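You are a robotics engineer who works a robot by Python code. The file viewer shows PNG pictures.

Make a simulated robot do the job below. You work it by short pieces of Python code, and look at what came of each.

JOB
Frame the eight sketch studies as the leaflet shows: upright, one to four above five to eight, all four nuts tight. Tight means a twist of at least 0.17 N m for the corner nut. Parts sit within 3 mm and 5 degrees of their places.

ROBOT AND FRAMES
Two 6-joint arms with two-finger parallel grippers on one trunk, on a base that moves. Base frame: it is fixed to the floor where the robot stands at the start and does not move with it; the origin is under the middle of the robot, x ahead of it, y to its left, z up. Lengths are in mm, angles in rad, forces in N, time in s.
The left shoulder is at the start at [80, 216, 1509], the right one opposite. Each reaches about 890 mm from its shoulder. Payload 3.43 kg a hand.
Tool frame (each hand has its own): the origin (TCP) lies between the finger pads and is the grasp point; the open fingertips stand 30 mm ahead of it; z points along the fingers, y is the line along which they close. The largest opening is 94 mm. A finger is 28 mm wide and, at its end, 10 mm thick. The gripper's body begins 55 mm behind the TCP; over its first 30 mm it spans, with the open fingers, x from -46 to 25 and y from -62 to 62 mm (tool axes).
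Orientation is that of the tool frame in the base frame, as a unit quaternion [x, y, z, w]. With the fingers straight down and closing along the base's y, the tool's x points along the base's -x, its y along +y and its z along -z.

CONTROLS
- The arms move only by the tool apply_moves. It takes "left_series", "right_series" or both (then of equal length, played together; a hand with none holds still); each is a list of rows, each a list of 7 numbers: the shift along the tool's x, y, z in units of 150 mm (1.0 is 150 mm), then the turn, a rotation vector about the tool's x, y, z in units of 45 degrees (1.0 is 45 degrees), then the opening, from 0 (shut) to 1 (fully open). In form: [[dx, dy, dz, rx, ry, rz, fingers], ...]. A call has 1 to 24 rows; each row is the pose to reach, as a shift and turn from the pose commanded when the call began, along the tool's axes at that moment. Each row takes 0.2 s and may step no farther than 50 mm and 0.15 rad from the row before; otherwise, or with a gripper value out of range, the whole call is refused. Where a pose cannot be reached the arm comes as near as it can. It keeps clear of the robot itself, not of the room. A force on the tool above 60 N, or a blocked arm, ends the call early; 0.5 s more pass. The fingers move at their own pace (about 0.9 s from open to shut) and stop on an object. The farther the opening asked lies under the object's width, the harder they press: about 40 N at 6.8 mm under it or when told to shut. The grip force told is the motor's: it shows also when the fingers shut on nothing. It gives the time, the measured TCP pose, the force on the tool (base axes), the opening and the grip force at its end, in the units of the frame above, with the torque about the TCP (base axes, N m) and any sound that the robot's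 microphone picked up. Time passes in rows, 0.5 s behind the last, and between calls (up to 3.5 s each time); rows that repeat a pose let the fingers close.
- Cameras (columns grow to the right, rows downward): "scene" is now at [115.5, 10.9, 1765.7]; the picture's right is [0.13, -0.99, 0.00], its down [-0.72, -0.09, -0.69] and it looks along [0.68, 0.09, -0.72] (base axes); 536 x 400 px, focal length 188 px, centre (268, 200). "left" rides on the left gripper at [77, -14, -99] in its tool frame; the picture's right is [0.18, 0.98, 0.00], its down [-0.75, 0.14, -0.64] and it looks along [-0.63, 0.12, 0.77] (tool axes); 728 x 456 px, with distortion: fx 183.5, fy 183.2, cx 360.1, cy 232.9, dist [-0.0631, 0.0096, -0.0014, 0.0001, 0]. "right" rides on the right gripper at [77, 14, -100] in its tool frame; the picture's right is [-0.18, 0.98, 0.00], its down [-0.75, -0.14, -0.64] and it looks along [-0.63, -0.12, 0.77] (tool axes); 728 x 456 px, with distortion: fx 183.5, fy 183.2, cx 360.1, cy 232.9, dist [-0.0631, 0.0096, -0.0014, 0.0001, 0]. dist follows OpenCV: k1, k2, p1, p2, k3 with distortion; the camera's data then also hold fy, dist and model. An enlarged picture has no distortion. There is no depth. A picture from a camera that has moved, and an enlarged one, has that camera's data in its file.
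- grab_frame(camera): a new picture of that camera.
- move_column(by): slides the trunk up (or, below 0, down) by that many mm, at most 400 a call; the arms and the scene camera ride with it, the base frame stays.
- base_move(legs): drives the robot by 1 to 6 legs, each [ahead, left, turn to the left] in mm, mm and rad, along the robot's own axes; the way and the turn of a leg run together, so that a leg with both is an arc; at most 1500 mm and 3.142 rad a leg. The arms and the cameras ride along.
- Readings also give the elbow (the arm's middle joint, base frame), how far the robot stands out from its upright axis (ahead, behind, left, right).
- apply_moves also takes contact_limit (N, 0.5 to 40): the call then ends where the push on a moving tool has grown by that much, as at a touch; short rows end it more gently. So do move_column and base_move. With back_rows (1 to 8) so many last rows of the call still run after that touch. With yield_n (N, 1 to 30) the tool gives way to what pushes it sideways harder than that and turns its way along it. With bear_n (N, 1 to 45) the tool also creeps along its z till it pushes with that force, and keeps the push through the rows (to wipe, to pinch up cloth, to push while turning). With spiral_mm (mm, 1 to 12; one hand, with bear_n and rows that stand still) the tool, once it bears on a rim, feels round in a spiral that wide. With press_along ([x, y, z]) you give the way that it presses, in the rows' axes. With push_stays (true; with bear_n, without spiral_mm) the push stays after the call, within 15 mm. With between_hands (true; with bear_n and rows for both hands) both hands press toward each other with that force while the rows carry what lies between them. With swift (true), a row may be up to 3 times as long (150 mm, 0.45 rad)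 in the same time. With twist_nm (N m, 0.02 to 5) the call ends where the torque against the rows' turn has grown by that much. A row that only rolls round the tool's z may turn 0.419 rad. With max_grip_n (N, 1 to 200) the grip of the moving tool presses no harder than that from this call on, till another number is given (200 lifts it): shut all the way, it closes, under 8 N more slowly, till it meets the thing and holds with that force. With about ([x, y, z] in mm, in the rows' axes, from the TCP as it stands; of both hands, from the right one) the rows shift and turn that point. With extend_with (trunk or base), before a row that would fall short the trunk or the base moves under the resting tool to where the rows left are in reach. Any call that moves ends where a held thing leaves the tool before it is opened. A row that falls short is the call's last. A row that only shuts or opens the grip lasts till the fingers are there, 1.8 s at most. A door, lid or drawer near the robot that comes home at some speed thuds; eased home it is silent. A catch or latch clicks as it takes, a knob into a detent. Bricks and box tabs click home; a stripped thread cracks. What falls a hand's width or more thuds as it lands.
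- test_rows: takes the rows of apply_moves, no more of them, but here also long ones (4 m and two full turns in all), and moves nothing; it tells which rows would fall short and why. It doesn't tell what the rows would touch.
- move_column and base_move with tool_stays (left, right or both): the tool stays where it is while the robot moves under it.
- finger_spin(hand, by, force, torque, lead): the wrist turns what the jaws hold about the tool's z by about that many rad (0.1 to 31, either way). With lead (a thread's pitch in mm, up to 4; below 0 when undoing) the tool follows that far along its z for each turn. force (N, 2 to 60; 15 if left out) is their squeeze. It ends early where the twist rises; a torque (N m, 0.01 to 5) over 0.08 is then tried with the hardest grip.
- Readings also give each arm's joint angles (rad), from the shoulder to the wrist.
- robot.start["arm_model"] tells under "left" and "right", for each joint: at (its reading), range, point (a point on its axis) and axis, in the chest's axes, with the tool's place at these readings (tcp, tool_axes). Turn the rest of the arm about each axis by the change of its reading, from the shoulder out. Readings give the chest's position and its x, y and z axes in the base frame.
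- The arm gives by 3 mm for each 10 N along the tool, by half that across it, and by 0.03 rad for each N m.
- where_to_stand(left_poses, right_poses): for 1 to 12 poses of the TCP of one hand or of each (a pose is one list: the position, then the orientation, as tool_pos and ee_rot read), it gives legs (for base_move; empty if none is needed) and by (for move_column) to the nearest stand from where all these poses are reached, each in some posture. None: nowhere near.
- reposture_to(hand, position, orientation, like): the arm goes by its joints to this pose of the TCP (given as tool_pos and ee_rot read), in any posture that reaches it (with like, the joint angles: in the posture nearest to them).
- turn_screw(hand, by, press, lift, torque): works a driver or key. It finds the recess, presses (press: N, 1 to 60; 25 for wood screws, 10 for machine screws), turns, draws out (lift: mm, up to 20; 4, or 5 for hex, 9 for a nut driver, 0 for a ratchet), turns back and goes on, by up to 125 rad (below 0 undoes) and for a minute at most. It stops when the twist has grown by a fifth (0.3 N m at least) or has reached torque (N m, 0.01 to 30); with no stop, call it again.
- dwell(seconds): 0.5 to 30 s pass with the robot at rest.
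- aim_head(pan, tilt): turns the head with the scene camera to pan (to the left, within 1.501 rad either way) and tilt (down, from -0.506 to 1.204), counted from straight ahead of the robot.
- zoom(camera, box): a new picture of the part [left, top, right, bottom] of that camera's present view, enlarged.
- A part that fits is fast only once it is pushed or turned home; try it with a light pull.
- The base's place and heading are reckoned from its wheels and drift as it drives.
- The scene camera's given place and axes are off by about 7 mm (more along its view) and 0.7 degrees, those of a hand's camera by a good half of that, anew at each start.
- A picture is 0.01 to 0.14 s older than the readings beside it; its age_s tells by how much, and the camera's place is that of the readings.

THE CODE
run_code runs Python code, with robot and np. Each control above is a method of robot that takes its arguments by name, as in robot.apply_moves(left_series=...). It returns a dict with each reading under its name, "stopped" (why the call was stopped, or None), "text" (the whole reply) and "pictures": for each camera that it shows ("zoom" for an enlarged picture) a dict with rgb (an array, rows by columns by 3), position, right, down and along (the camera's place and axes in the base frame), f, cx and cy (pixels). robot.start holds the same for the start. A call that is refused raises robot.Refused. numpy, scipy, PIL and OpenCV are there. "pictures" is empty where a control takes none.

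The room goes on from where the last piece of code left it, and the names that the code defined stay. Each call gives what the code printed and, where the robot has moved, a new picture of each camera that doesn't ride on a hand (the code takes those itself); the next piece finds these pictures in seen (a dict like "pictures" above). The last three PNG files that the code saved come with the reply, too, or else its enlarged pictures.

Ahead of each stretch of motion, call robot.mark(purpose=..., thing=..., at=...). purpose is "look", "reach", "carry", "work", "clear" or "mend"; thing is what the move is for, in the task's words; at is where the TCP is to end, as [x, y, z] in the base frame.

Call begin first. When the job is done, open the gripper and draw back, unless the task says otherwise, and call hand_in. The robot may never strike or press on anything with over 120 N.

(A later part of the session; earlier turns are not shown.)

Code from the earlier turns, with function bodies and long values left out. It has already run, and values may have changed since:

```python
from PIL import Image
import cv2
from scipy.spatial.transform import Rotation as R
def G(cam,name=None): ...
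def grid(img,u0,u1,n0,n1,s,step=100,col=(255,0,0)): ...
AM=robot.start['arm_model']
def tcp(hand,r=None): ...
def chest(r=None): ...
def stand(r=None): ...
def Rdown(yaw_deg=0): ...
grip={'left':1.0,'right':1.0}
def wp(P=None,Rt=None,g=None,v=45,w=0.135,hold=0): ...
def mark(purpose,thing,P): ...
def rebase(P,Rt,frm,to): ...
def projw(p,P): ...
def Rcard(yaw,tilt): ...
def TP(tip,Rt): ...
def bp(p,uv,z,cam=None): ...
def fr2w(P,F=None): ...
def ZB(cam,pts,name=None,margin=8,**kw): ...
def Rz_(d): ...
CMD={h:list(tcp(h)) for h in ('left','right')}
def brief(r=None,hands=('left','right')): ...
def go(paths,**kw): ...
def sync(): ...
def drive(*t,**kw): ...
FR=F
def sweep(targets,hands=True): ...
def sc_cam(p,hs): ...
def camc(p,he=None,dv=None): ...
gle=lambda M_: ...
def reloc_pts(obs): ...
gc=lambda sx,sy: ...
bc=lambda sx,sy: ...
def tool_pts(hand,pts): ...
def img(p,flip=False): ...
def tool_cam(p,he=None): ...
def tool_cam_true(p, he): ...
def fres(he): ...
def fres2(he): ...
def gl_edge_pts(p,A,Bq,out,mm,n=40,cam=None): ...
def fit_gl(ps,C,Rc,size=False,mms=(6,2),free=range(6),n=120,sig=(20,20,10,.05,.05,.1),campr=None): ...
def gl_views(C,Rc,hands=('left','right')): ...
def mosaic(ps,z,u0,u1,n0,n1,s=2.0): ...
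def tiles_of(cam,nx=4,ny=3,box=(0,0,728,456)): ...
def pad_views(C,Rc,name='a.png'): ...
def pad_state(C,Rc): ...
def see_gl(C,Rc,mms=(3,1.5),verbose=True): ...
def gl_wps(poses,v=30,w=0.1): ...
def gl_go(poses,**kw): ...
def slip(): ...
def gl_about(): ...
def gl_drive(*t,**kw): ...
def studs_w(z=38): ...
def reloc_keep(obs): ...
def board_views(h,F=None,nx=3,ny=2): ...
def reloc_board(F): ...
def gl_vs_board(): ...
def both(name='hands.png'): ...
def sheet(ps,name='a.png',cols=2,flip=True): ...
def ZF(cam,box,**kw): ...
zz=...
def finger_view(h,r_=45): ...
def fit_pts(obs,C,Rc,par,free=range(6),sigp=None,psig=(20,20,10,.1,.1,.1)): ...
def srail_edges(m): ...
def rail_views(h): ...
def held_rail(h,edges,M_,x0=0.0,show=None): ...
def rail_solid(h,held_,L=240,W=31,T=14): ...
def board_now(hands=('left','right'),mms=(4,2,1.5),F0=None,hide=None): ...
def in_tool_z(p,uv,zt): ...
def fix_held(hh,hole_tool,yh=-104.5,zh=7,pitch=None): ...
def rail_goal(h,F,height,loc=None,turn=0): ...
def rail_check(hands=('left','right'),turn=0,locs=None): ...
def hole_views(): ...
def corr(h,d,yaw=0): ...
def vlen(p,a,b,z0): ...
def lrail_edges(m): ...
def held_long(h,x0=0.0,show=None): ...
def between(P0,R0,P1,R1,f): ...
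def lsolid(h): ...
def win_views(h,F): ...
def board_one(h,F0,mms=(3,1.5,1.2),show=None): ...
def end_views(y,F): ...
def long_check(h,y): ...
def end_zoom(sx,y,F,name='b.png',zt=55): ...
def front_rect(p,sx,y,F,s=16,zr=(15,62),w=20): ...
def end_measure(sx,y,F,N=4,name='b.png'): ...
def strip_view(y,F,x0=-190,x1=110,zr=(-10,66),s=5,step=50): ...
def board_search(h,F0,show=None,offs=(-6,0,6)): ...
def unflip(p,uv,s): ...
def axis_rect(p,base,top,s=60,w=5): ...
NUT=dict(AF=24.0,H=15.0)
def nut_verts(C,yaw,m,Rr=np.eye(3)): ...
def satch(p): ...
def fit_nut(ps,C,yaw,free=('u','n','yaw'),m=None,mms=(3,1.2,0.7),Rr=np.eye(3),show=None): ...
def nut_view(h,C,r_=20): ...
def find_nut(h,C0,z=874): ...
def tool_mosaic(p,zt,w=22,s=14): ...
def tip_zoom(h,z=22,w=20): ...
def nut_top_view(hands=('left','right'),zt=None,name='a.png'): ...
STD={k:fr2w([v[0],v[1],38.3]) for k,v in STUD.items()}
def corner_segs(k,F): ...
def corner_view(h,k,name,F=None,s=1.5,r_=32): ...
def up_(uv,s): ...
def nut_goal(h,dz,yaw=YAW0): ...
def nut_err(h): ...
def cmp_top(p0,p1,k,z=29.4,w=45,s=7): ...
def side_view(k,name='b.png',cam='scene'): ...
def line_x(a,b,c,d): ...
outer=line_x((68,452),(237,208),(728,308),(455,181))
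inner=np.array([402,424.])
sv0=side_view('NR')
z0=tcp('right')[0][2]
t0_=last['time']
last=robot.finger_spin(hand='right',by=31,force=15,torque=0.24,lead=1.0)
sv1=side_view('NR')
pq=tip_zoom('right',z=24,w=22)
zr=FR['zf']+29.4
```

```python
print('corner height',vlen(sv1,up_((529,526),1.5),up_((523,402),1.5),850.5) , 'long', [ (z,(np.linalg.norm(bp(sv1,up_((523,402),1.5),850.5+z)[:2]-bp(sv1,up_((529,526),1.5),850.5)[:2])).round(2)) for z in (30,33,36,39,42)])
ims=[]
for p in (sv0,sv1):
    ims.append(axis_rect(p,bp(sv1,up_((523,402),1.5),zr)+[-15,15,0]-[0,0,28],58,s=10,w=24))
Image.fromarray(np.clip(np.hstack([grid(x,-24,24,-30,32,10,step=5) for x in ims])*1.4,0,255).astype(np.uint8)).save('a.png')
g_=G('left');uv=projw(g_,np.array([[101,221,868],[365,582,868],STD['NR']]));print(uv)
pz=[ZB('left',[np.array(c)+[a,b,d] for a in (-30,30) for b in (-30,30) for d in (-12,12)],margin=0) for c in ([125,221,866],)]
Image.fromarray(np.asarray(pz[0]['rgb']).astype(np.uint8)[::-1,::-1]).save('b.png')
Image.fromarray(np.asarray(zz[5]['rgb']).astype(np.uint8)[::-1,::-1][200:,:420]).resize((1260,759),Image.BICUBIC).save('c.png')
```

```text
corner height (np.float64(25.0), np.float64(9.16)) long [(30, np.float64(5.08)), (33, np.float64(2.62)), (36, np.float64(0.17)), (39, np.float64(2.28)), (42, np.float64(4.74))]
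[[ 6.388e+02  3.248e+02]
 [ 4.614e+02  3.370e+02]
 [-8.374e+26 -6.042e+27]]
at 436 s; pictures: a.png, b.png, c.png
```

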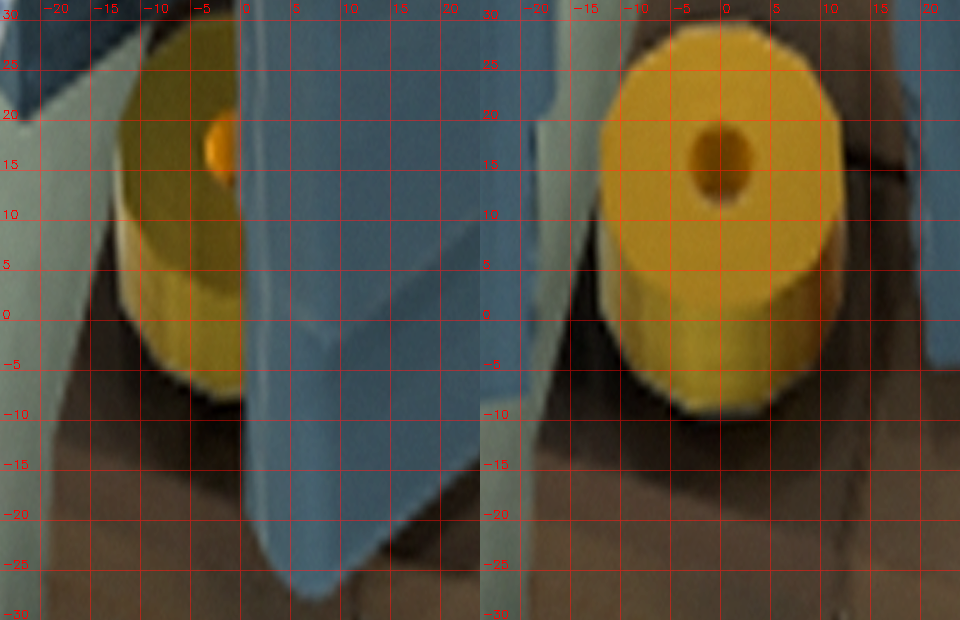

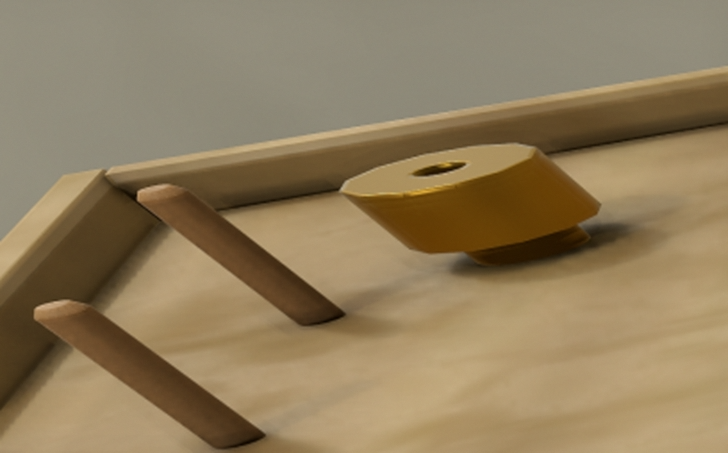

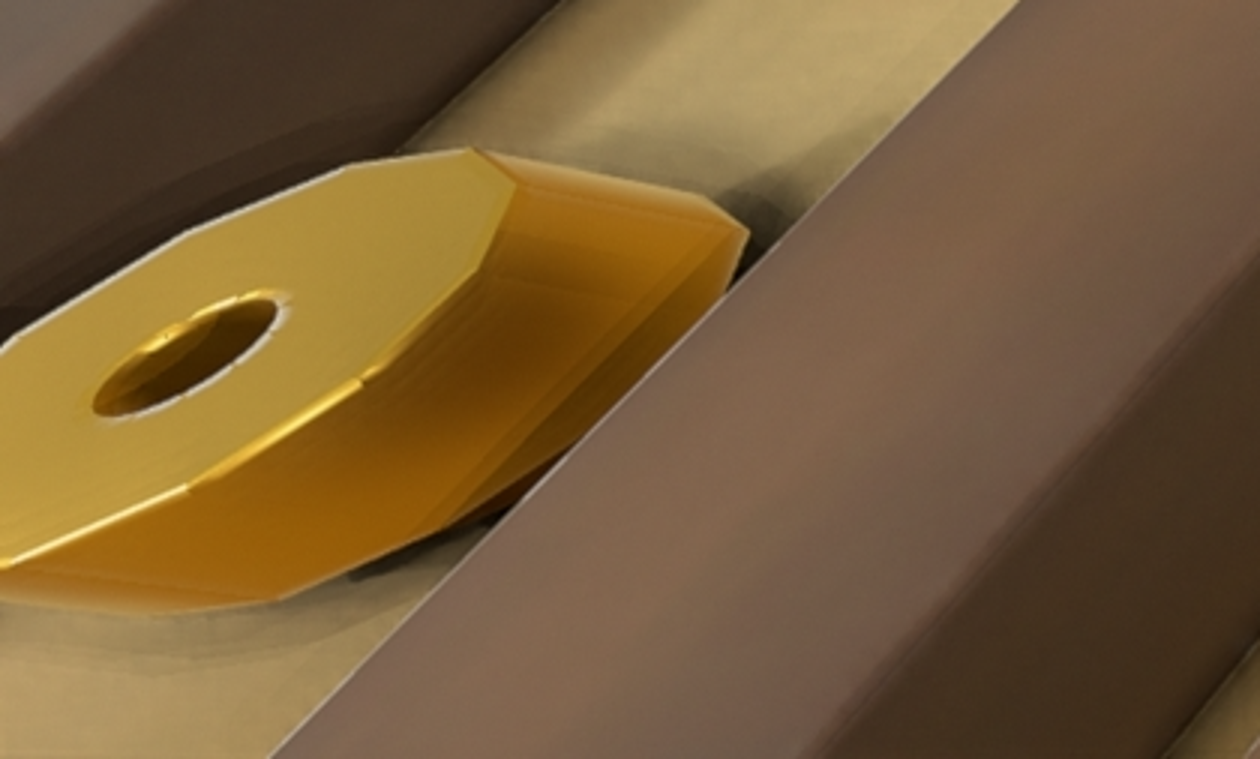

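```python
svl0=side_view('FL','a.png');z0=tcp('left')[0][2];t0_=last['time']
mark('work','far left nut',tcp('left')[0]+[0,0,-3])
last=robot.finger_spin(hand='left',by=31,force=15,torque=0.24,lead=1.0)
print([l for l in last['text'].split('\n')][-3:]);brief();print('went down',z0-tcp('left')[0][2],'time',last['time']-t0_,last['left_joint angles'])
sync();grip['left']=last['left_finger_gap']/94
svl1=side_view('FL');pq=tip_zoom('left',z=24,w=22);Image.fromarray(np.asarray(pq['rgb']).astype(np.uint8)[::-1,::-1]).save('c.png')
```

```text
['stops so far: 1', 'fingers rolled: 19.024', 'strokes: 7']
left P [814.5 523.7 926.1] z [ 0.001 -0.002 -1.   ] x [-0.49   0.872 -0.003] F [ 0.2  0.5 -0. ] T [ 0.04 -0.02 -0.01] gap 36.9 grip 0.1
right P [1143.8  314.6  925.5] z [-0.012  0.004 -1.   ] x [-0.318 -0.948 -0.   ] F [ 0.   0.  -0.1] T [-0.04  0.    0.04] gap 37.4 grip 0.1
  t 499.0 stand [ 965.559 -306.016   -0.484] chest z 1257.0 ['stops so far: 1', 'fingers rolled: 19.024', 'strokes: 7'] 
went down 2.8999999999999773 time 62.89999999999998 [0.485, 1.082, 0.0, 0.644, 0.003, -1.728, -2.627]
at 499 s; pictures: scene, a.png, b.png, c.png
```

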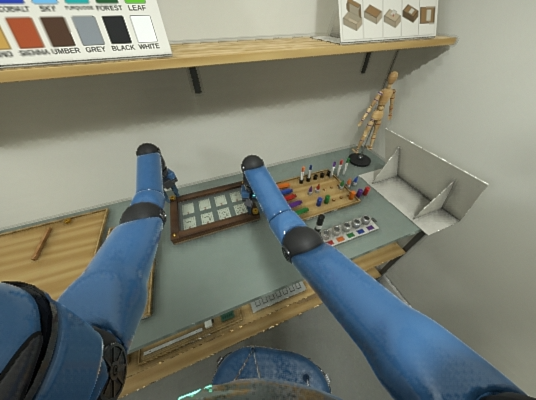

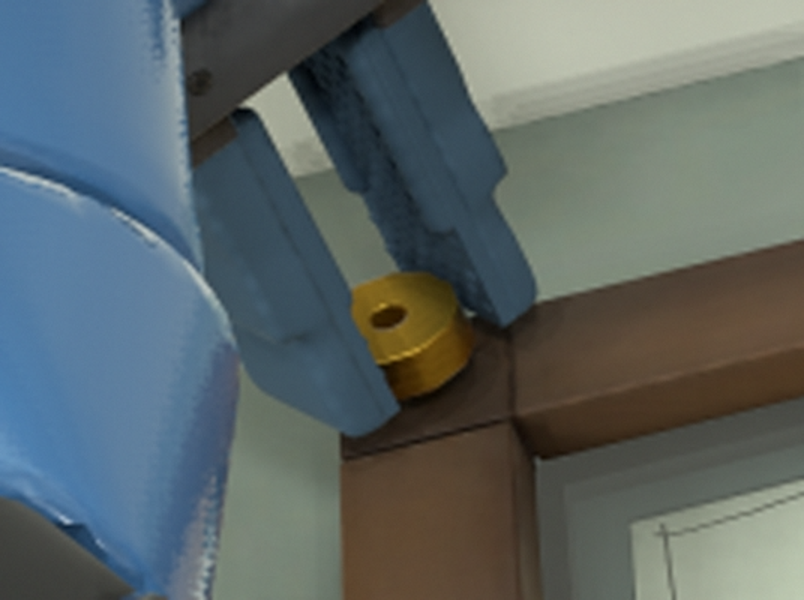

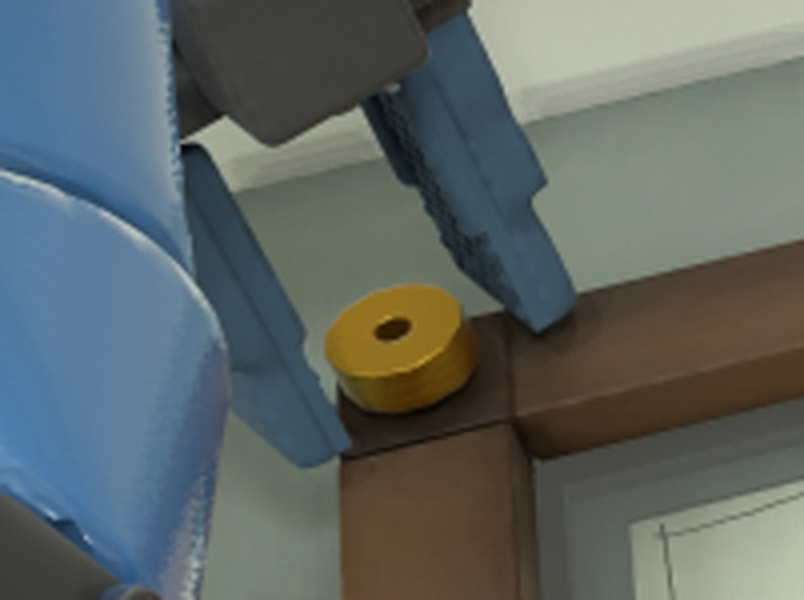

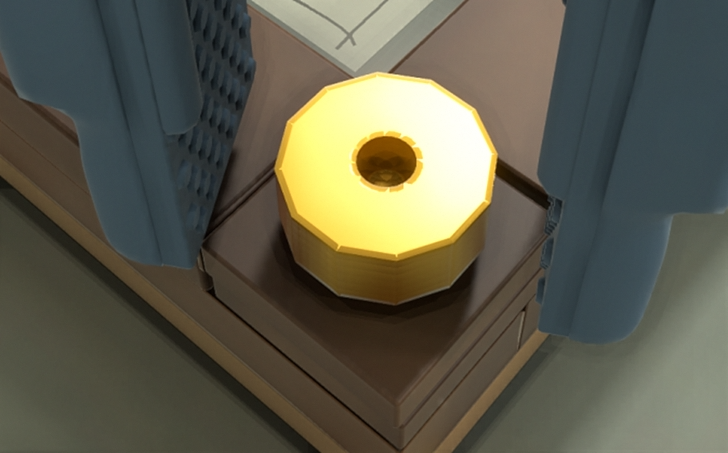

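```python
def roll(hand,ang,g=None,**kw):
    """pure roll about the tool's z; ang in rad, positive tightens"""
    global last
    g=grip[hand] if g is None else g;n=int(np.ceil(abs(ang)/0.36))+1;s_=np.linspace(0,1,n+1)[1:];s_=0.75*s_+0.25*(3*s_**2-2*s_**3)
    last=robot.apply_moves(**{hand+'_series':[[0,0,0,0,0,float(ang*x/(np.pi/4)),float(g)] for x in s_]},**kw);grip[hand]=g
    CMD[hand][1]=CMD[hand][1]@R.from_rotvec([0,0,ang]).as_matrix();brief(hands=(hand,))
def spin(hand,by=31,torque=0.24):
    global last
    z0=tcp(hand)[0][2];t0_=last['time'];last=robot.finger_spin(hand=hand,by=by,force=15,torque=torque,lead=1.0)
    print([l for l in last['text'].split('\n')][-3:]);brief(hands=(hand,));print('went down',round(z0-tcp(hand)[0][2],1),'time',round(last['time']-t0_,1),'q7',last[hand+'_joint angles'][6])
    sync();grip[hand]=last[hand+'_finger_gap']/94
roll('left',-np.radians(210));spin('left')
svl1=side_view('FL');pq=tip_zoom('left',z=24,w=22);Image.fromarray(np.asarray(pq['rgb']).astype(np.uint8)[::-1,::-1]).save('c.png')
```

```text
left P [814.8 523.4 926.3] z [ 0.002 -0.002 -1.   ] x [ 0.863 -0.506  0.003] F [-0.3  0.4  0.5] T [ 0.01 -0.    0.01] gap 36.9 grip 0.1
  t 501.8 stand [ 965.559 -306.016   -0.484] chest z 1257.0 ['stops so far: 1'] 
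['fingers rolled: 6.877', 'strokes: 6', 'stopped: the twist at the wrist rose to the torque asked for']
left P [813.1 525.1 925.6] z [ 0.003 -0.002 -1.   ] x [-0.107 -0.994  0.002] F [ 0.1 -0.1  0.4] T [ 0.01 -0.02  0.03] gap 37.4 grip 0.0
  t 547.9 stand [ 965.559 -306.016   -0.484] chest z 1257.0 ['stops so far: 1', 'fingers rolled: 6.877', 'strokes: 6', 'stopped: the twist at the wrist rose to the torque asked for'] the twist at the wrist rose to the torque asked for
went down 0.7 time 46.1 q7 -0.106
at 548 s; pictures: scene, b.png, c.png
```

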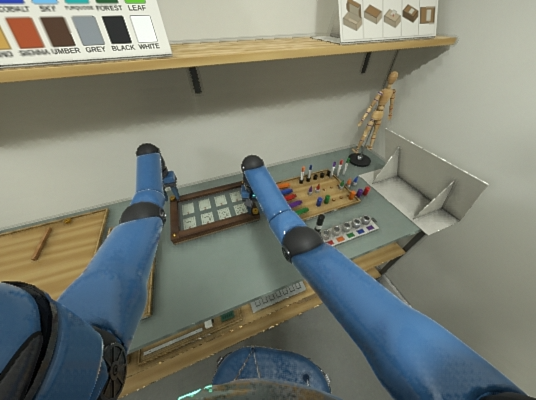

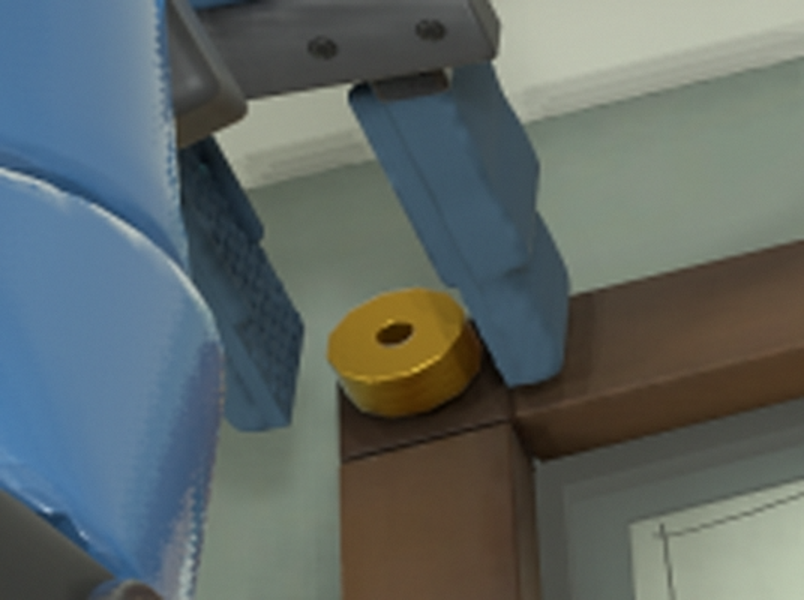

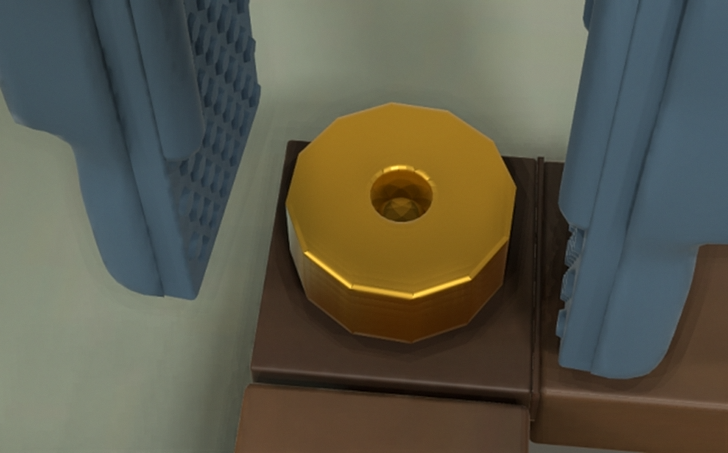

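```python
paths={h:[wp(np.r_[CMD[h][0][:2],957],Rdown(0) if h=='left' else Rdown(-12),v=18)] for h in CMD}
paths={h:[wp(CMD[h][0]+[0,0,14],CMD[h][1],v=14),paths[h][0]] for h in CMD}
mark('clear','nuts',paths['left'][-1]['P']);go(paths)
Fl=board_search('left',FR,offs=(-2,2));reloc_board(Fl)
routeB=[(720,-385,-14),(380,-390,10),(112,-320,28)];sweep(routeB)
sheet([ZB('scene',[fr2w([sx*x,sy*y,z]) for x in (135,190) for y in (75,130) for z in (5,50)],margin=1) for sx,sy in ((-1,1),(1,-1))])
```

```text
left P [814.1 524.5 956.6] z [ 0.004 -0.    -1.   ] x [ 0. -1.  0.] F [0.2 0.1 0.2] T [-0.01  0.02  0.  ] gap 37.4 grip 0.0
right P [1143.6  314.4  956. ] z [ 0.001  0.004 -1.   ] x [-0.203 -0.979 -0.004] F [-0.7 -0.8  0. ] T [ 0.02 -0.01 -0.01] gap 37.4 grip 0.0
  t 549.2 stand [ 965.559 -306.016   -0.484] chest z 1256.9 ['stops so far: 1'] 
  resid left [ 0.9 -0.6 -0.4] [-0.    -0.004  0.   ] 4 rows
  resid right [-0.2 -0.1 -1. ] [ 0.004 -0.001  0.005] 4 rows
left {'u': 978.09, 'n': 417.05, 'yaw': -0.39, 'zf': 860.81} 141 0.06 0
stand [ 967.9 -306. ] -27.68
leg [-162.38  204.06    0.24]
   [ 936. -313.] -26 bench 7 wall 632 umin 554 nmin -719 {'left': [758.0, 513.0, 957.0], 'right': [1095.0, 313.0, 957.0]}
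   [ 904. -320.] -24 bench 20 wall 645 umin 522 nmin -724 {'left': [702.0, 500.0, 957.0], 'right': [1044.0, 310.0, 957.0]}
   [ 873. -329.] -23 bench 31 wall 656 umin 490 nmin -729 {'left': [646.0, 485.0, 957.0], 'right': [994.0, 305.0, 957.0]}
   [ 842. -338.] -21 bench 43 wall 668 umin 459 nmin -735 {'left': [591.0, 469.0, 957.0], 'right': [944.0, 299.0, 957.0]}
   [ 811. -348.] -19 bench 57 wall 682 umin 429 nmin -742 {'left': [536.0, 450.0, 957.0], 'right': [894.0, 292.0, 957.0]}
   [ 780. -360.] -17 bench 71 wall 696 umin 399 nmin -749 {'left': [482.0, 430.0, 957.0], 'right': [844.0, 283.0, 957.0]}
   [ 750. -372.] -16 bench 87 wall 712 umin 370 nmin -757 {'left': [428.0, 409.0, 957.0], 'right': [795.0, 272.0, 957.0]}
   [ 720. -385.] -14 bench 104 wall 729 umin 342 nmin -768 {'left': [375.0, 386.0, 957.0], 'right': [746.0, 260.0, 957.0]}
leg [-16.99 342.11   0.42]
   [ 678. -378.] -11 bench 104 wall 729 umin 304 nmin -766 {'left': [293.0, 374.0, 957.0], 'right': [670.0, 268.0, 957.0]}
   [ 635. -373.] -8 bench 107 wall 732 umin 266 nmin -764 {'left': [211.0, 358.0, 957.0], 'right': [593.0, 271.0, 957.0]}
   [ 593. -370.] -5 bench 114 wall 739 umin 229 nmin -764 {'left': [131.0, 337.0, 957.0], 'right': [517.0, 271.0, 957.0]}
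   [ 550. -370.] -2 bench 123 wall 748 umin 193 nmin -764 {'left': [52.0, 313.0, 957.0], 'right': [441.0, 267.0, 957.0]}
   [ 507. -371.] 1 bench 128 wall 753 umin 153 nmin -766 {'left': [-26.0, 284.0, 957.0], 'right': [365.0, 258.0, 957.0]}
   [ 464. -375.] 4 bench 122 wall 747 umin 106 nmin -769 {'left': [-102.0, 251.0, 957.0], 'right': [289.0, 246.0, 957.0]}
   [ 422. -382.] 7 bench 119 wall 744 umin 60 nmin -774 {'left': [-176.0, 215.0, 957.0], 'right': [215.0, 230.0, 957.0]}
   [ 380. -390.] 10 bench 119 wall 744 umin 16 nmin -779 {'left': [-249.0, 174.0, 957.0], 'right': [141.0, 210.0, 957.0]}
leg [154.07 231.56   0.31]
   [ 348. -377.] 12 bench 100 wall 725 umin -17 nmin -763 {'left': [-303.0, 162.0, 957.0], 'right': [86.0, 213.0, 957.0]}
   [ 315. -365.] 14 bench 83 wall 708 umin -52 nmin -747 {'left': [-356.0, 148.0, 957.0], 'right': [30.0, 214.0, 957.0]}
   [ 282. -354.] 17 bench 67 wall 692 umin -89 nmin -742 {'left': [-409.0, 132.0, 957.0], 'right': [-26.0, 214.0, 957.0]}
   [ 249. -344.] 19 bench 53 wall 678 umin -125 nmin -738 {'left': [-461.0, 114.0, 957.0], 'right': [-81.0, 210.0, 957.0]}
   [ 215. -336.] 21 bench 41 wall 666 umin -161 nmin -735 {'left': [-512.0, 94.0, 957.0], 'right': [-136.0, 205.0, 957.0]}
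   [ 181. -330.] 23 bench 31 wall 656 umin -198 nmin -732 {'left': [-562.0, 72.0, 957.0], 'right': [-191.0, 198.0, 957.0]}
   [ 147. -324.] 26 bench 20 wall 645 umin -233 nmin -730 {'left': [-612.0, 48.0, 957.0], 'right': [-246.0, 188.0, 957.0]}
   [ 112. -320.] 28 bench 7 wall 632 umin -269 nmin -729 {'left': [-660.0, 22.0, 957.0], 'right': [-301.0, 177.0, 957.0]}
at 549 s; pictures: scene, a.png
```

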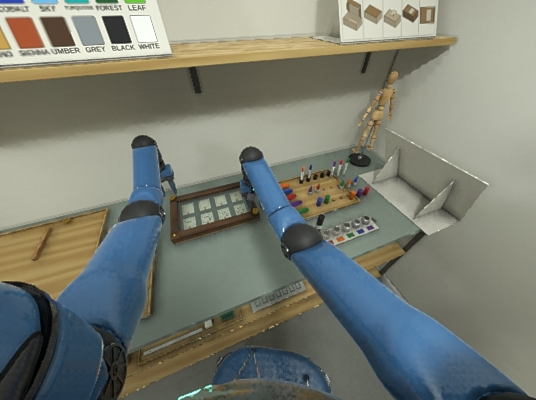

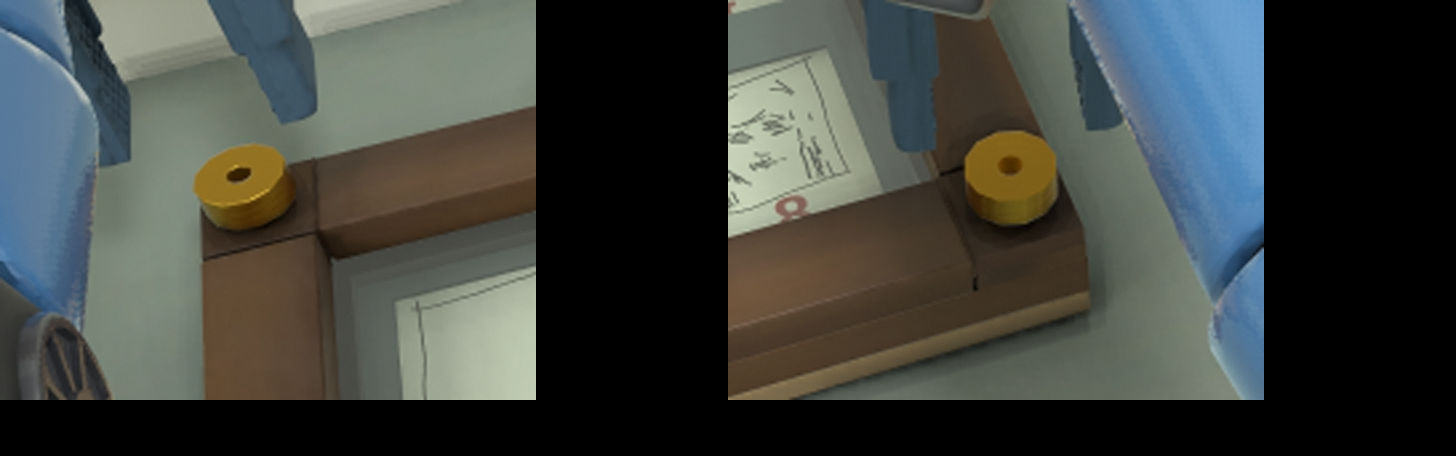

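```python
mark('reach','nuts',[365,570,955]);drive(*routeB)
tv=[ZB('scene',[[u,n,860] for u in us for n in ns],margin=3) for us in ((20,290),(280,540)) for ns in ((150,400),(380,630))]
im=mosaic(tv,872,20,560,140,640,1.8);Image.fromarray(grid(im,20,560,140,640,1.8,step=20)).save('a.png')
```

```text
left P [-672.1   16.8  958.7] z [ 0.     0.002 -1.   ] x [ 0.832 -0.555 -0.001] F [ 0.5  0.2 -0.8] T [-0.02 -0.    0.01] gap 37.4 grip 0.1
right P [-314.   172.2  958.9] z [-0.006 -0.001 -1.   ] x [ 0.7   -0.714 -0.004] F [-0.2  0.3  0.1] T [-0.02  0.03  0.02] gap 37.4 grip 0.0
  t 555.7 stand [ 101.828 -318.029    0.494] chest z 1256.8 ['stops so far: 1']
at 556 s; pictures: scene, a.png
```

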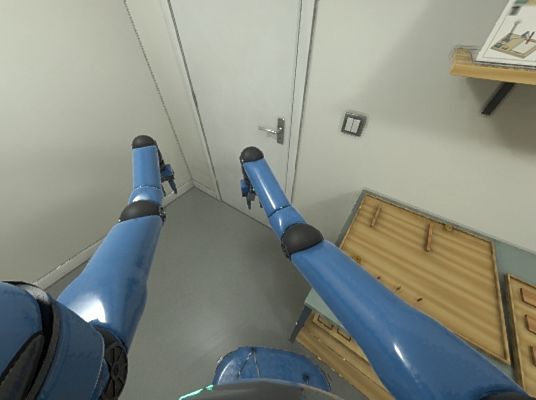

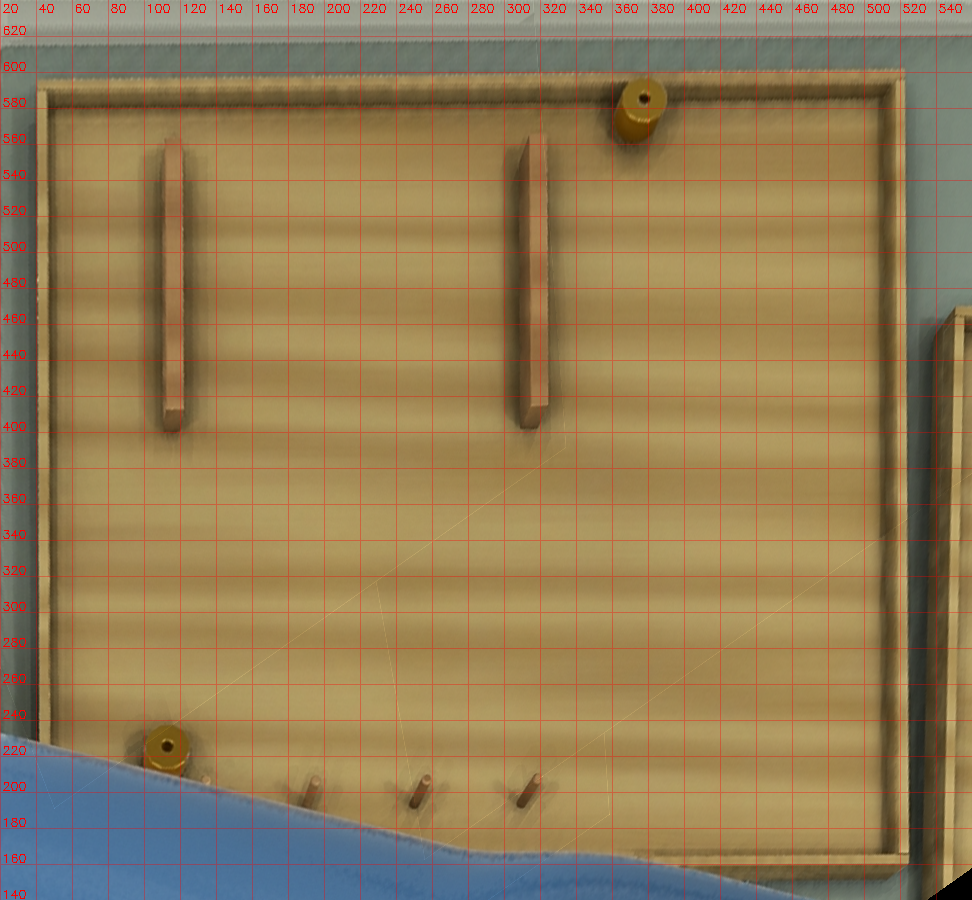

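```python
TH=24
def arc_wps(h,P,Rt,g,n=3,zmid=None,rad=None,v=48):
    sh_=chest()[0]+chest()[1]@np.array(AM[h]['point'][1]);P0,R0=CMD[h];a0=(P0-sh_)[:2];a1=(P-sh_)[:2]
    t0,t1=np.arctan2(a0[1],a0[0]),np.arctan2(a1[1],a1[0]);t1=t0+(t1-t0+np.pi)%(2*np.pi)-np.pi;out=[]
    for f in np.linspace(0,1,n+2)[1:-1]:
        r_=np.linalg.norm(a0)*(1-f)+np.linalg.norm(a1)*f;t=t0+f*(t1-t0);z=zmid if zmid else P0[2]*(1-f)+P[2]*f
        out.append(wp(np.r_[sh_[:2]+r_*np.array([np.cos(t),np.sin(t)]),z],between(P0,R0,P,Rt,f)[1],g,v=v))
    return out+[wp(P,Rt,g,v=v)]
RF=Rcard(0,TH);print(RF[:,2])
paths={'left':arc_wps('left',TP([116,238,905],Rdown(32)),Rdown(32),38/94,zmid=952),'right':arc_wps('right',TP([378,568,912],RF),RF,38/94,zmid=952)}
go(paths,dry=True)
```

```text
[ 0.     0.407 -0.914]
left 20 rows; ik err 0.0 end q [-0.89  0.98  0.    0.88  0.   -1.86  0.95] min q6 -1.9 min q4 0.73 q7 0.02 0.95 elbow low [ -56.  -41. 1079.]
right 20 rows; ik err 0.0 end q [ 0.69  0.95  0.    0.9   0.08 -1.44 -0.19] min q6 -1.85 min q4 0.81 q7 -0.19 0.28 elbow low [ 265.  165. 1067.]
every row is in reach
at 556 s; pictures: scene
```

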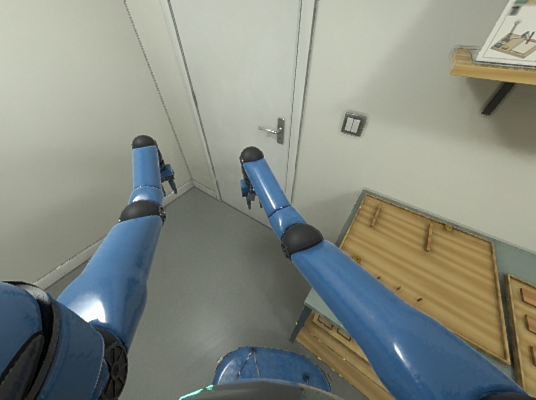

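```python
mark('reach','nuts',paths['right'][-1]['P']);go(paths,blend=2.0,settle=1)
NUT.update(AF=23.4,H=10.0);ZN=875.5
pp={}
for h,c0,nm in (('left',(113,223),'a.png'),('right',(378,582),'b.png')):
    p=nut_view(h,[c0[0],c0[1],ZN],40);pp[h]=p
ims=[grid(mosaic([pp[h]],ZN,c[0]-40,c[0]+40,c[1]-40,c[1]+40,9),c[0]-40,c[0]+40,c[1]-40,c[1]+40,9,step=10) for h,c in (('left',(113,223)),('right',(378,582)))]
Image.fromarray(np.hstack(ims)).save('a.png');sheet([pp['left'],pp['right']],'b.png')
```

```text
left P [114.4 236.8 934.6] z [ 0.002  0.001 -1.   ] x [ 0.532 -0.847  0.   ] F [-0.1 -0.6 -0.7] T [ 0.01 -0.01 -0.01] gap 37.4 grip 0.1
right P [374.9 557.5 941.7] z [ 0.001  0.409 -0.913] x [ 0.008 -0.913 -0.409] F [-0.7  0.5 -0.6] T [ 0.04 -0.01 -0.02] gap 37.4 grip 0.1
  t 560.3 stand [ 101.382 -318.058    0.496] chest z 1257.0 ['stops so far: 1'] 
  resid left [-1.6 -1.2 -0.4] [ 0.001 -0.002  0.002] 22 rows
  resid right [-3.1  1.7  2.3] [ 0.002 -0.004  0.007] 22 rows
at 560 s; pictures: scene, a.png, b.png
```

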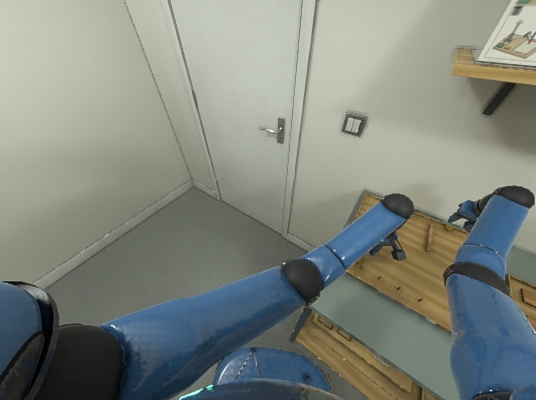

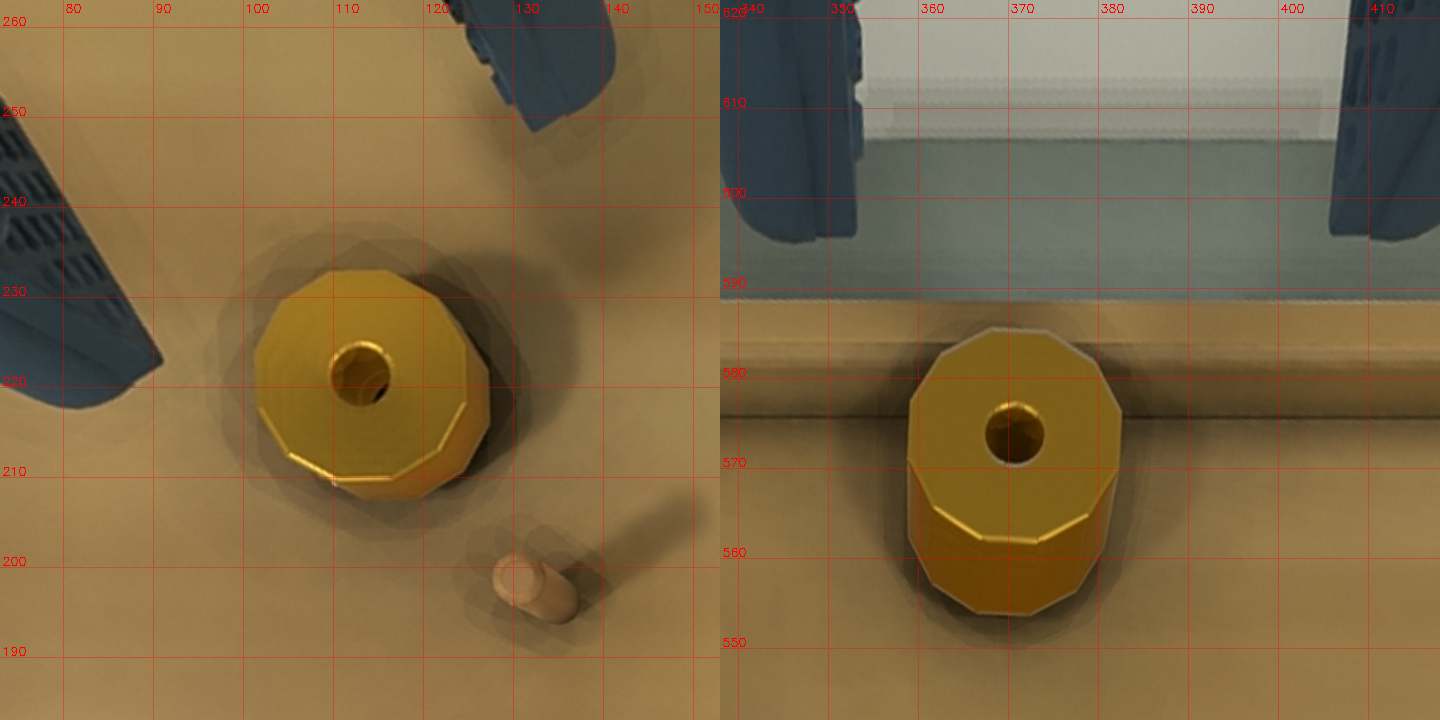

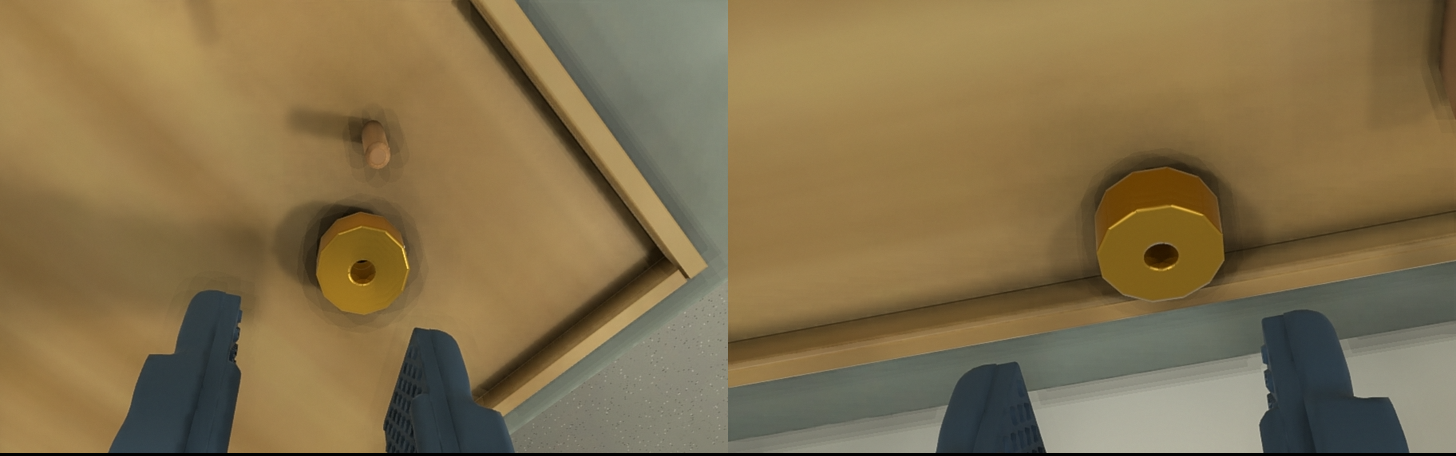

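```python
NUT.update(AF=23.5);RF=Rcard(-2,TH);RB_=Rdown(30.5)
tn={'left':(np.array([113.0,221.3,865.8]),RB_),'right':(np.array([370.7,574.9,869.3]),RF)}
paths={h:[wp(TP(t+[0,0,18],Rt),Rt,v=20),wp(TP(t,Rt),Rt,v=9)] for h,(t,Rt) in tn.items()}
go(paths,dry=True);go(paths,settle=1,contact_limit=None) if False else go(paths,settle=1)
def nut_world_view(hs,cs,z,name='a.png',w=22,s=14):
    ims=[];ps={}
    for h in hs:
        c=cs[h];p=nut_view(h,[c[0],c[1],z],w);ps[h]=p;im=mosaic([p],z,c[0]-w,c[0]+w,c[1]-w,c[1]+w,s);ov=im.copy();k=w*s
        cv2.line(ov,(k,0),(k,2*k),(255,0,0),1);cv2.line(ov,(0,k),(2*k,k),(255,0,0),1);cv2.circle(ov,(k,k),int(3.3*s),(0,255,255),1,cv2.LINE_AA);cv2.circle(ov,(k,k),int(11.75*s),(0,255,255),1,cv2.LINE_AA)
        ims.append(cv2.addWeighted(ov,0.6,im,0.4,0));P,Rt=p['tool'];print(h,'tip',(P+30*Rt[:,2]).round(2))
    Image.fromarray(np.hstack(ims)).save(name);return ps
pn=nut_world_view(('left','right'),{'left':(113.0,221.3),'right':(370.7,573.7)},ZN)
```

```text
left 5 rows; ik err 0.0 end q [-0.89  0.89  0.    0.94  0.   -1.82  0.93] min q6 -1.86 min q4 0.9 q7 0.93 0.95 elbow low [ -10.  -71. 1057.]
right 5 rows; ik err 0.0 end q [ 0.68  0.95  0.    0.76  0.06 -1.29 -0.15] min q6 -1.42 min q4 0.76 q7 -0.18 -0.15 elbow low [ 313.  164. 1077.]
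every row is in reach
left P [112.2 220.1 897.9] z [ 0.001 -0.002 -1.   ] x [ 0.508 -0.862  0.003] F [ 1.6 -0.7 -0.3] T [ 0.01 -0.    0.05] gap 37.4 grip 0.1
right P [367.8 563.3 897.4] z [ 0.018  0.404 -0.914] x [-0.031 -0.914 -0.405] F [ 0.6 -0.   0.2] T [ 0.01  0.01 -0.01] gap 37.4 grip 0.1
  t 561.7 stand [ 101.469 -318.007    0.494] chest z 1257.1 ['stops so far: 1'] 
  resid left [-0.8 -1.2  2.1] [-0.002 -0.001  0.   ] 6 rows
  resid right [-2.5  0.6  0.7] [-0.002 -0.004 -0.   ] 6 rows
left tip [111.96 220.12 866.58]
right tip [368.77 575.27 870.13]
at 562 s; pictures: scene, a.png
```

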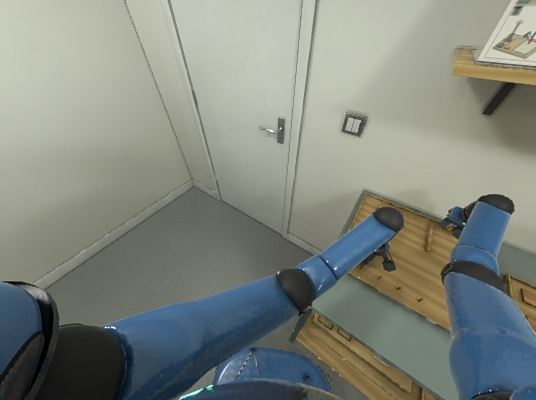

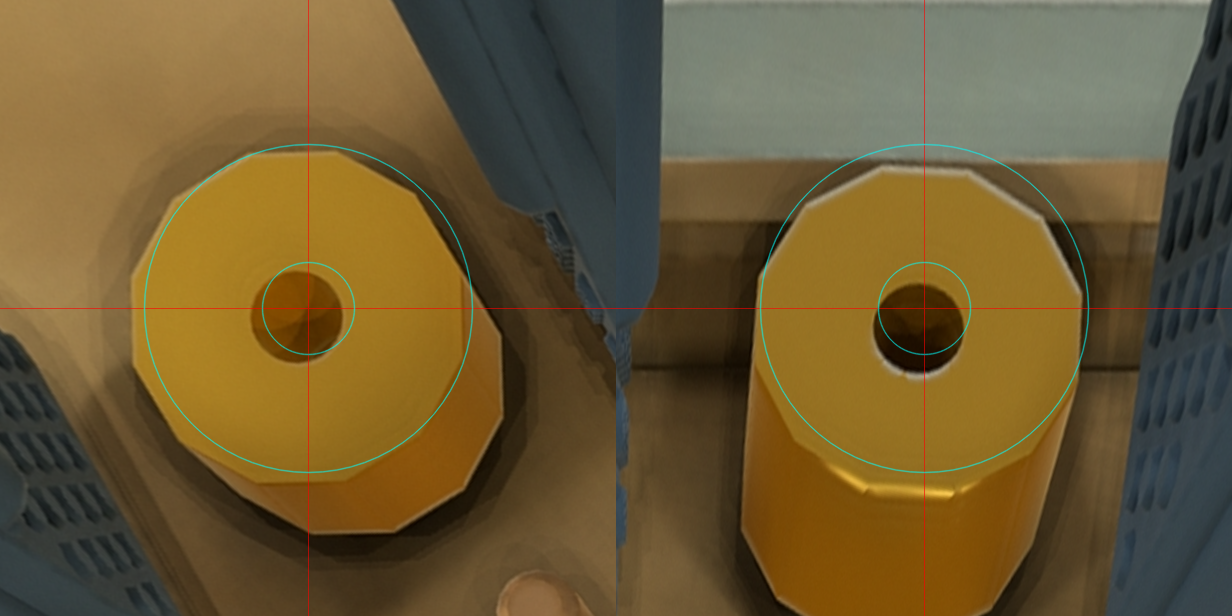

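```python
go({'left':[wp(CMD['left'][0]+[0.2,0.4,-0.6],None,v=3)],'right':[wp(CMD['right'][0]+[1.5,-0.2,-1.7],None,v=3)]},blend=0.5,post={'left':0.0,'right':0.0})
mark('carry','nuts',CMD['left'][0]+[0,0,30])
go({h:[wp(CMD[h][0]+[0,0,30],None,v=10)] for h in CMD},settle=1)
def held_nut_view(hs,top_guess,name='a.png'):
    """rectified on a level plane through the guessed top of the held nut (tool point)"""
    cs={h:tool_pts(h,[top_guess[h]])[0] for h in hs};ims=[];ps={};w=22;s=14
    for h in hs:
        p=nut_view(h,cs[h],w);P,Rt=p['tool'];c=P+Rt@top_guess[h];ps[h]=p;im=mosaic([p],c[2],c[0]-w,c[0]+w,c[1]-w,c[1]+w,s);ov=im.copy();k=w*s
        cv2.line(ov,(k,0),(k,2*k),(255,0,0),1);cv2.line(ov,(0,k),(2*k,k),(255,0,0),1);cv2.circle(ov,(k,k),int(3.3*s),(0,255,255),1,cv2.LINE_AA);cv2.circle(ov,(k,k),int(11.75*s),(0,255,255),1,cv2.LINE_AA)
        ims.append(cv2.addWeighted(ov,0.6,im,0.4,0))
    Image.fromarray(np.hstack(ims)).save(name);return ps
NT={'left':np.array([0,0,20.5]),'right':RF.T@np.array([0,-1.5,6.0])+[0,0,30]};print(NT)
pn=held_nut_view(('left','right'),NT)
```

```text
left P [113.6 219.9 894.7] z [ 0.001 -0.002 -1.   ] x [ 0.508 -0.862  0.003] F [ 0.3 -0.3  0.3] T [-0.02 -0.02  0.03] gap 23.4 grip 40.6
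right P [371.4 563.6 896.6] z [ 0.017  0.405 -0.914] x [-0.031 -0.914 -0.405] F [-0.   0.4  1. ] T [0.02 0.01 0.01] gap 22.9 grip 39.8
  t 562.9 stand [ 101.469 -318.007    0.494] chest z 1257.1 ['stops so far: 1'] 
  resid left [ 0.7 -1.4 -1.2] [-0.002 -0.001  0.   ] 3 rows
  resid right [0.5 0.8 1.4] [-0.001 -0.001  0.   ] 3 rows
left P [112.  220.1 926.6] z [ 0.001 -0.002 -1.   ] x [ 0.508 -0.862  0.003] F [-1.1  0.4 -0.2] T [-0.02  0.03  0.02] gap 23.4 grip 40.0
right P [369.6 563.6 926.5] z [ 0.017  0.405 -0.914] x [-0.031 -0.914 -0.405] F [-0.1  0.6  0.1] T [-0.02  0.03  0.02] gap 22.9 grip 40.0
  t 564.2 stand [ 101.469 -318.007    0.494] chest z 1257.1 ['stops so far: 1'] 
  resid left [-1.2 -0.7  1.1] [-0.001 -0.001  0.   ] 6 rows
  resid right [-1.4  0.6  0.8] [-0.    -0.001  0.   ] 6 rows
{'left': array([ 0. ,  0. , 20.5]), 'right': array([-1.071, -0.052, 23.909])}
at 564 s; pictures: scene, a.png
```

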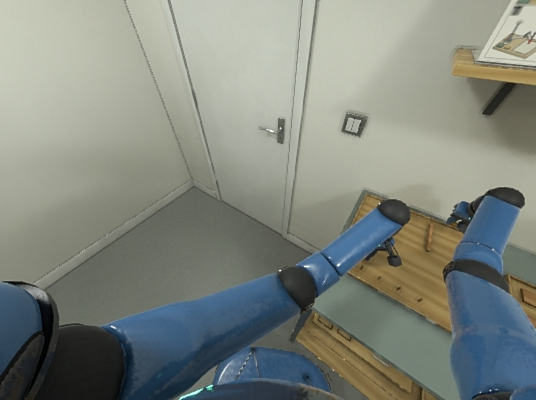

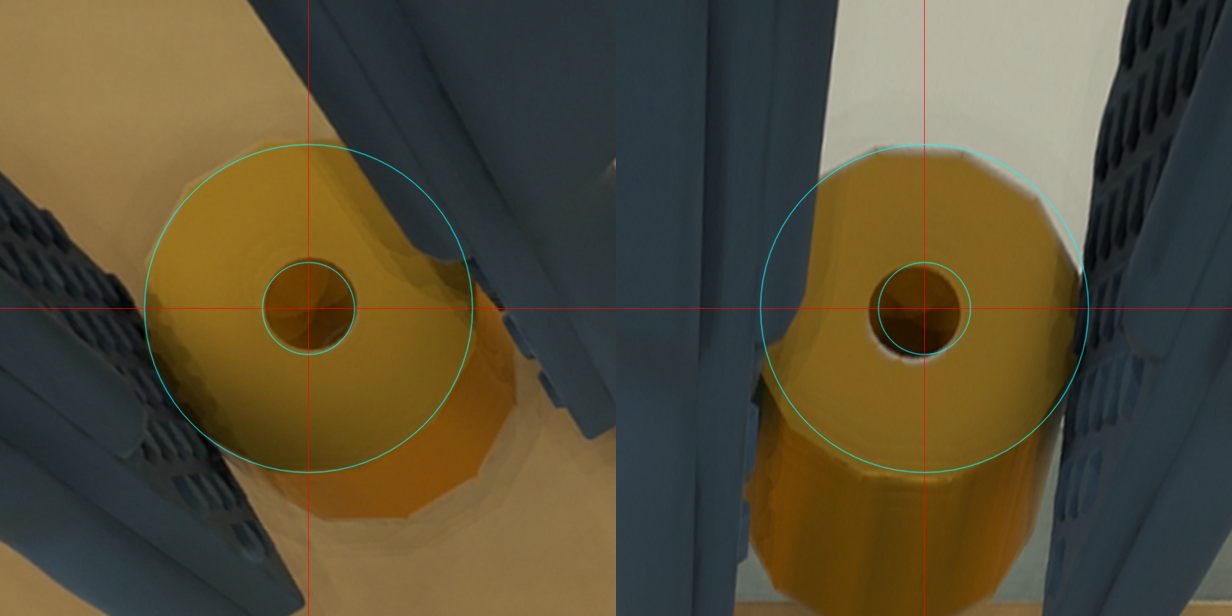

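```python
NT['left']=NT['left']+tcp('left')[1].T@[0.1,0.25,0]+[-0.35,0,0];NT['right']=NT['right']+tcp('right')[1].T@[-0.65,-0.3,0]
RN={'left':Rdown(55),'right':RF}
NH={'left':NT['left']+[0,0,15],'right':NT['right']+RF.T@[0,0,-15]};print(NH)
st=stand().copy();SA=np.array([991,-306,st[2]]);KEY={'left':'NL','right':'FR'}
paths={}
for h in KEY:
    Pg=STD[KEY[h]]+[0,3,24]-RN[h]@NH[h];P,Rt=rebase(Pg,RN[h],st,SA);print(h,P.round(1))
    paths[h]=arc_wps(h,P,Rt,None,n=1,zmid=P[2]-4,v=40)
go(paths,dry=True)
mark('carry','nuts',paths['right'][-1]['P']);go(paths)
if min(last['left_finger_gap'],last['right_finger_gap'])>20 and not last['stopped']:
    mark('carry','nuts',STD['FR']+[0,-12,60]);drive((560,-345,np.degrees(st[2])),(980,-305,np.degrees(st[2])))
both()
```

```text
{'left': array([-0.515, -0.213, 35.5  ]), 'right': array([ 5.324,  0.587, 37.48 ])}
left [-74.7 304.  958.7]
right [255.4 501.2 959.6]
left 7 rows; ik err 0.0 end q [-0.58  1.1   0.    0.71  0.   -1.81  1.04] min q6 -1.91 min q4 0.71 q7 0.94 1.04 elbow low [ -13.  -63. 1065.]
right 7 rows; ik err 0.0 end q [ 0.5   0.74  0.    1.36 -0.01 -1.69  0.03] min q6 -1.69 min q4 0.87 q7 -0.13 0.03 elbow low [ 252.  126. 1016.]
every row is in reach
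left P [-75.3 305.9 960.3] z [ 0.002  0.002 -1.   ] x [ 0.82  -0.572  0.001] F [-0.8 -0.7  0.1] T [-0.01  0.   -0.01] gap 23.4 grip 39.7
right P [256.3 501.2 961.1] z [ 0.014  0.411 -0.912] x [-0.032 -0.911 -0.411] F [-0.2  0.2 -0.5] T [-0.03  0.04  0.02] gap 22.9 grip 39.5
  t 566.2 stand [ 101.469 -318.007    0.494] chest z 1257.1 ['stops so far: 1'] 
  resid left [-0.7  1.9  1.6] [ 0.002 -0.002  0.002] 7 rows
  resid right [ 0.9 -0.   1.5] [0.005 0.    0.001] 7 rows
left P [817.7 316.5 957.7] z [ 0.002 -0.    -1.   ] x [ 0.823 -0.569  0.002] F [ 0.3 -0.4 -0.8] T [-0.03 -0.02  0.  ] gap 23.4 grip 39.9
right P [1146.6  515.5  960.3] z [ 0.012  0.411 -0.912] x [-0.023 -0.911 -0.411] F [ 0.   0.  -1.6] T [-0.01 -0.01  0.01] gap 22.9 grip 40.1
  t 572.9 stand [ 997.72  -306.605    0.505] chest z 1257.0 ['stops so far: 1']
at 573 s; pictures: scene, hands.png
```

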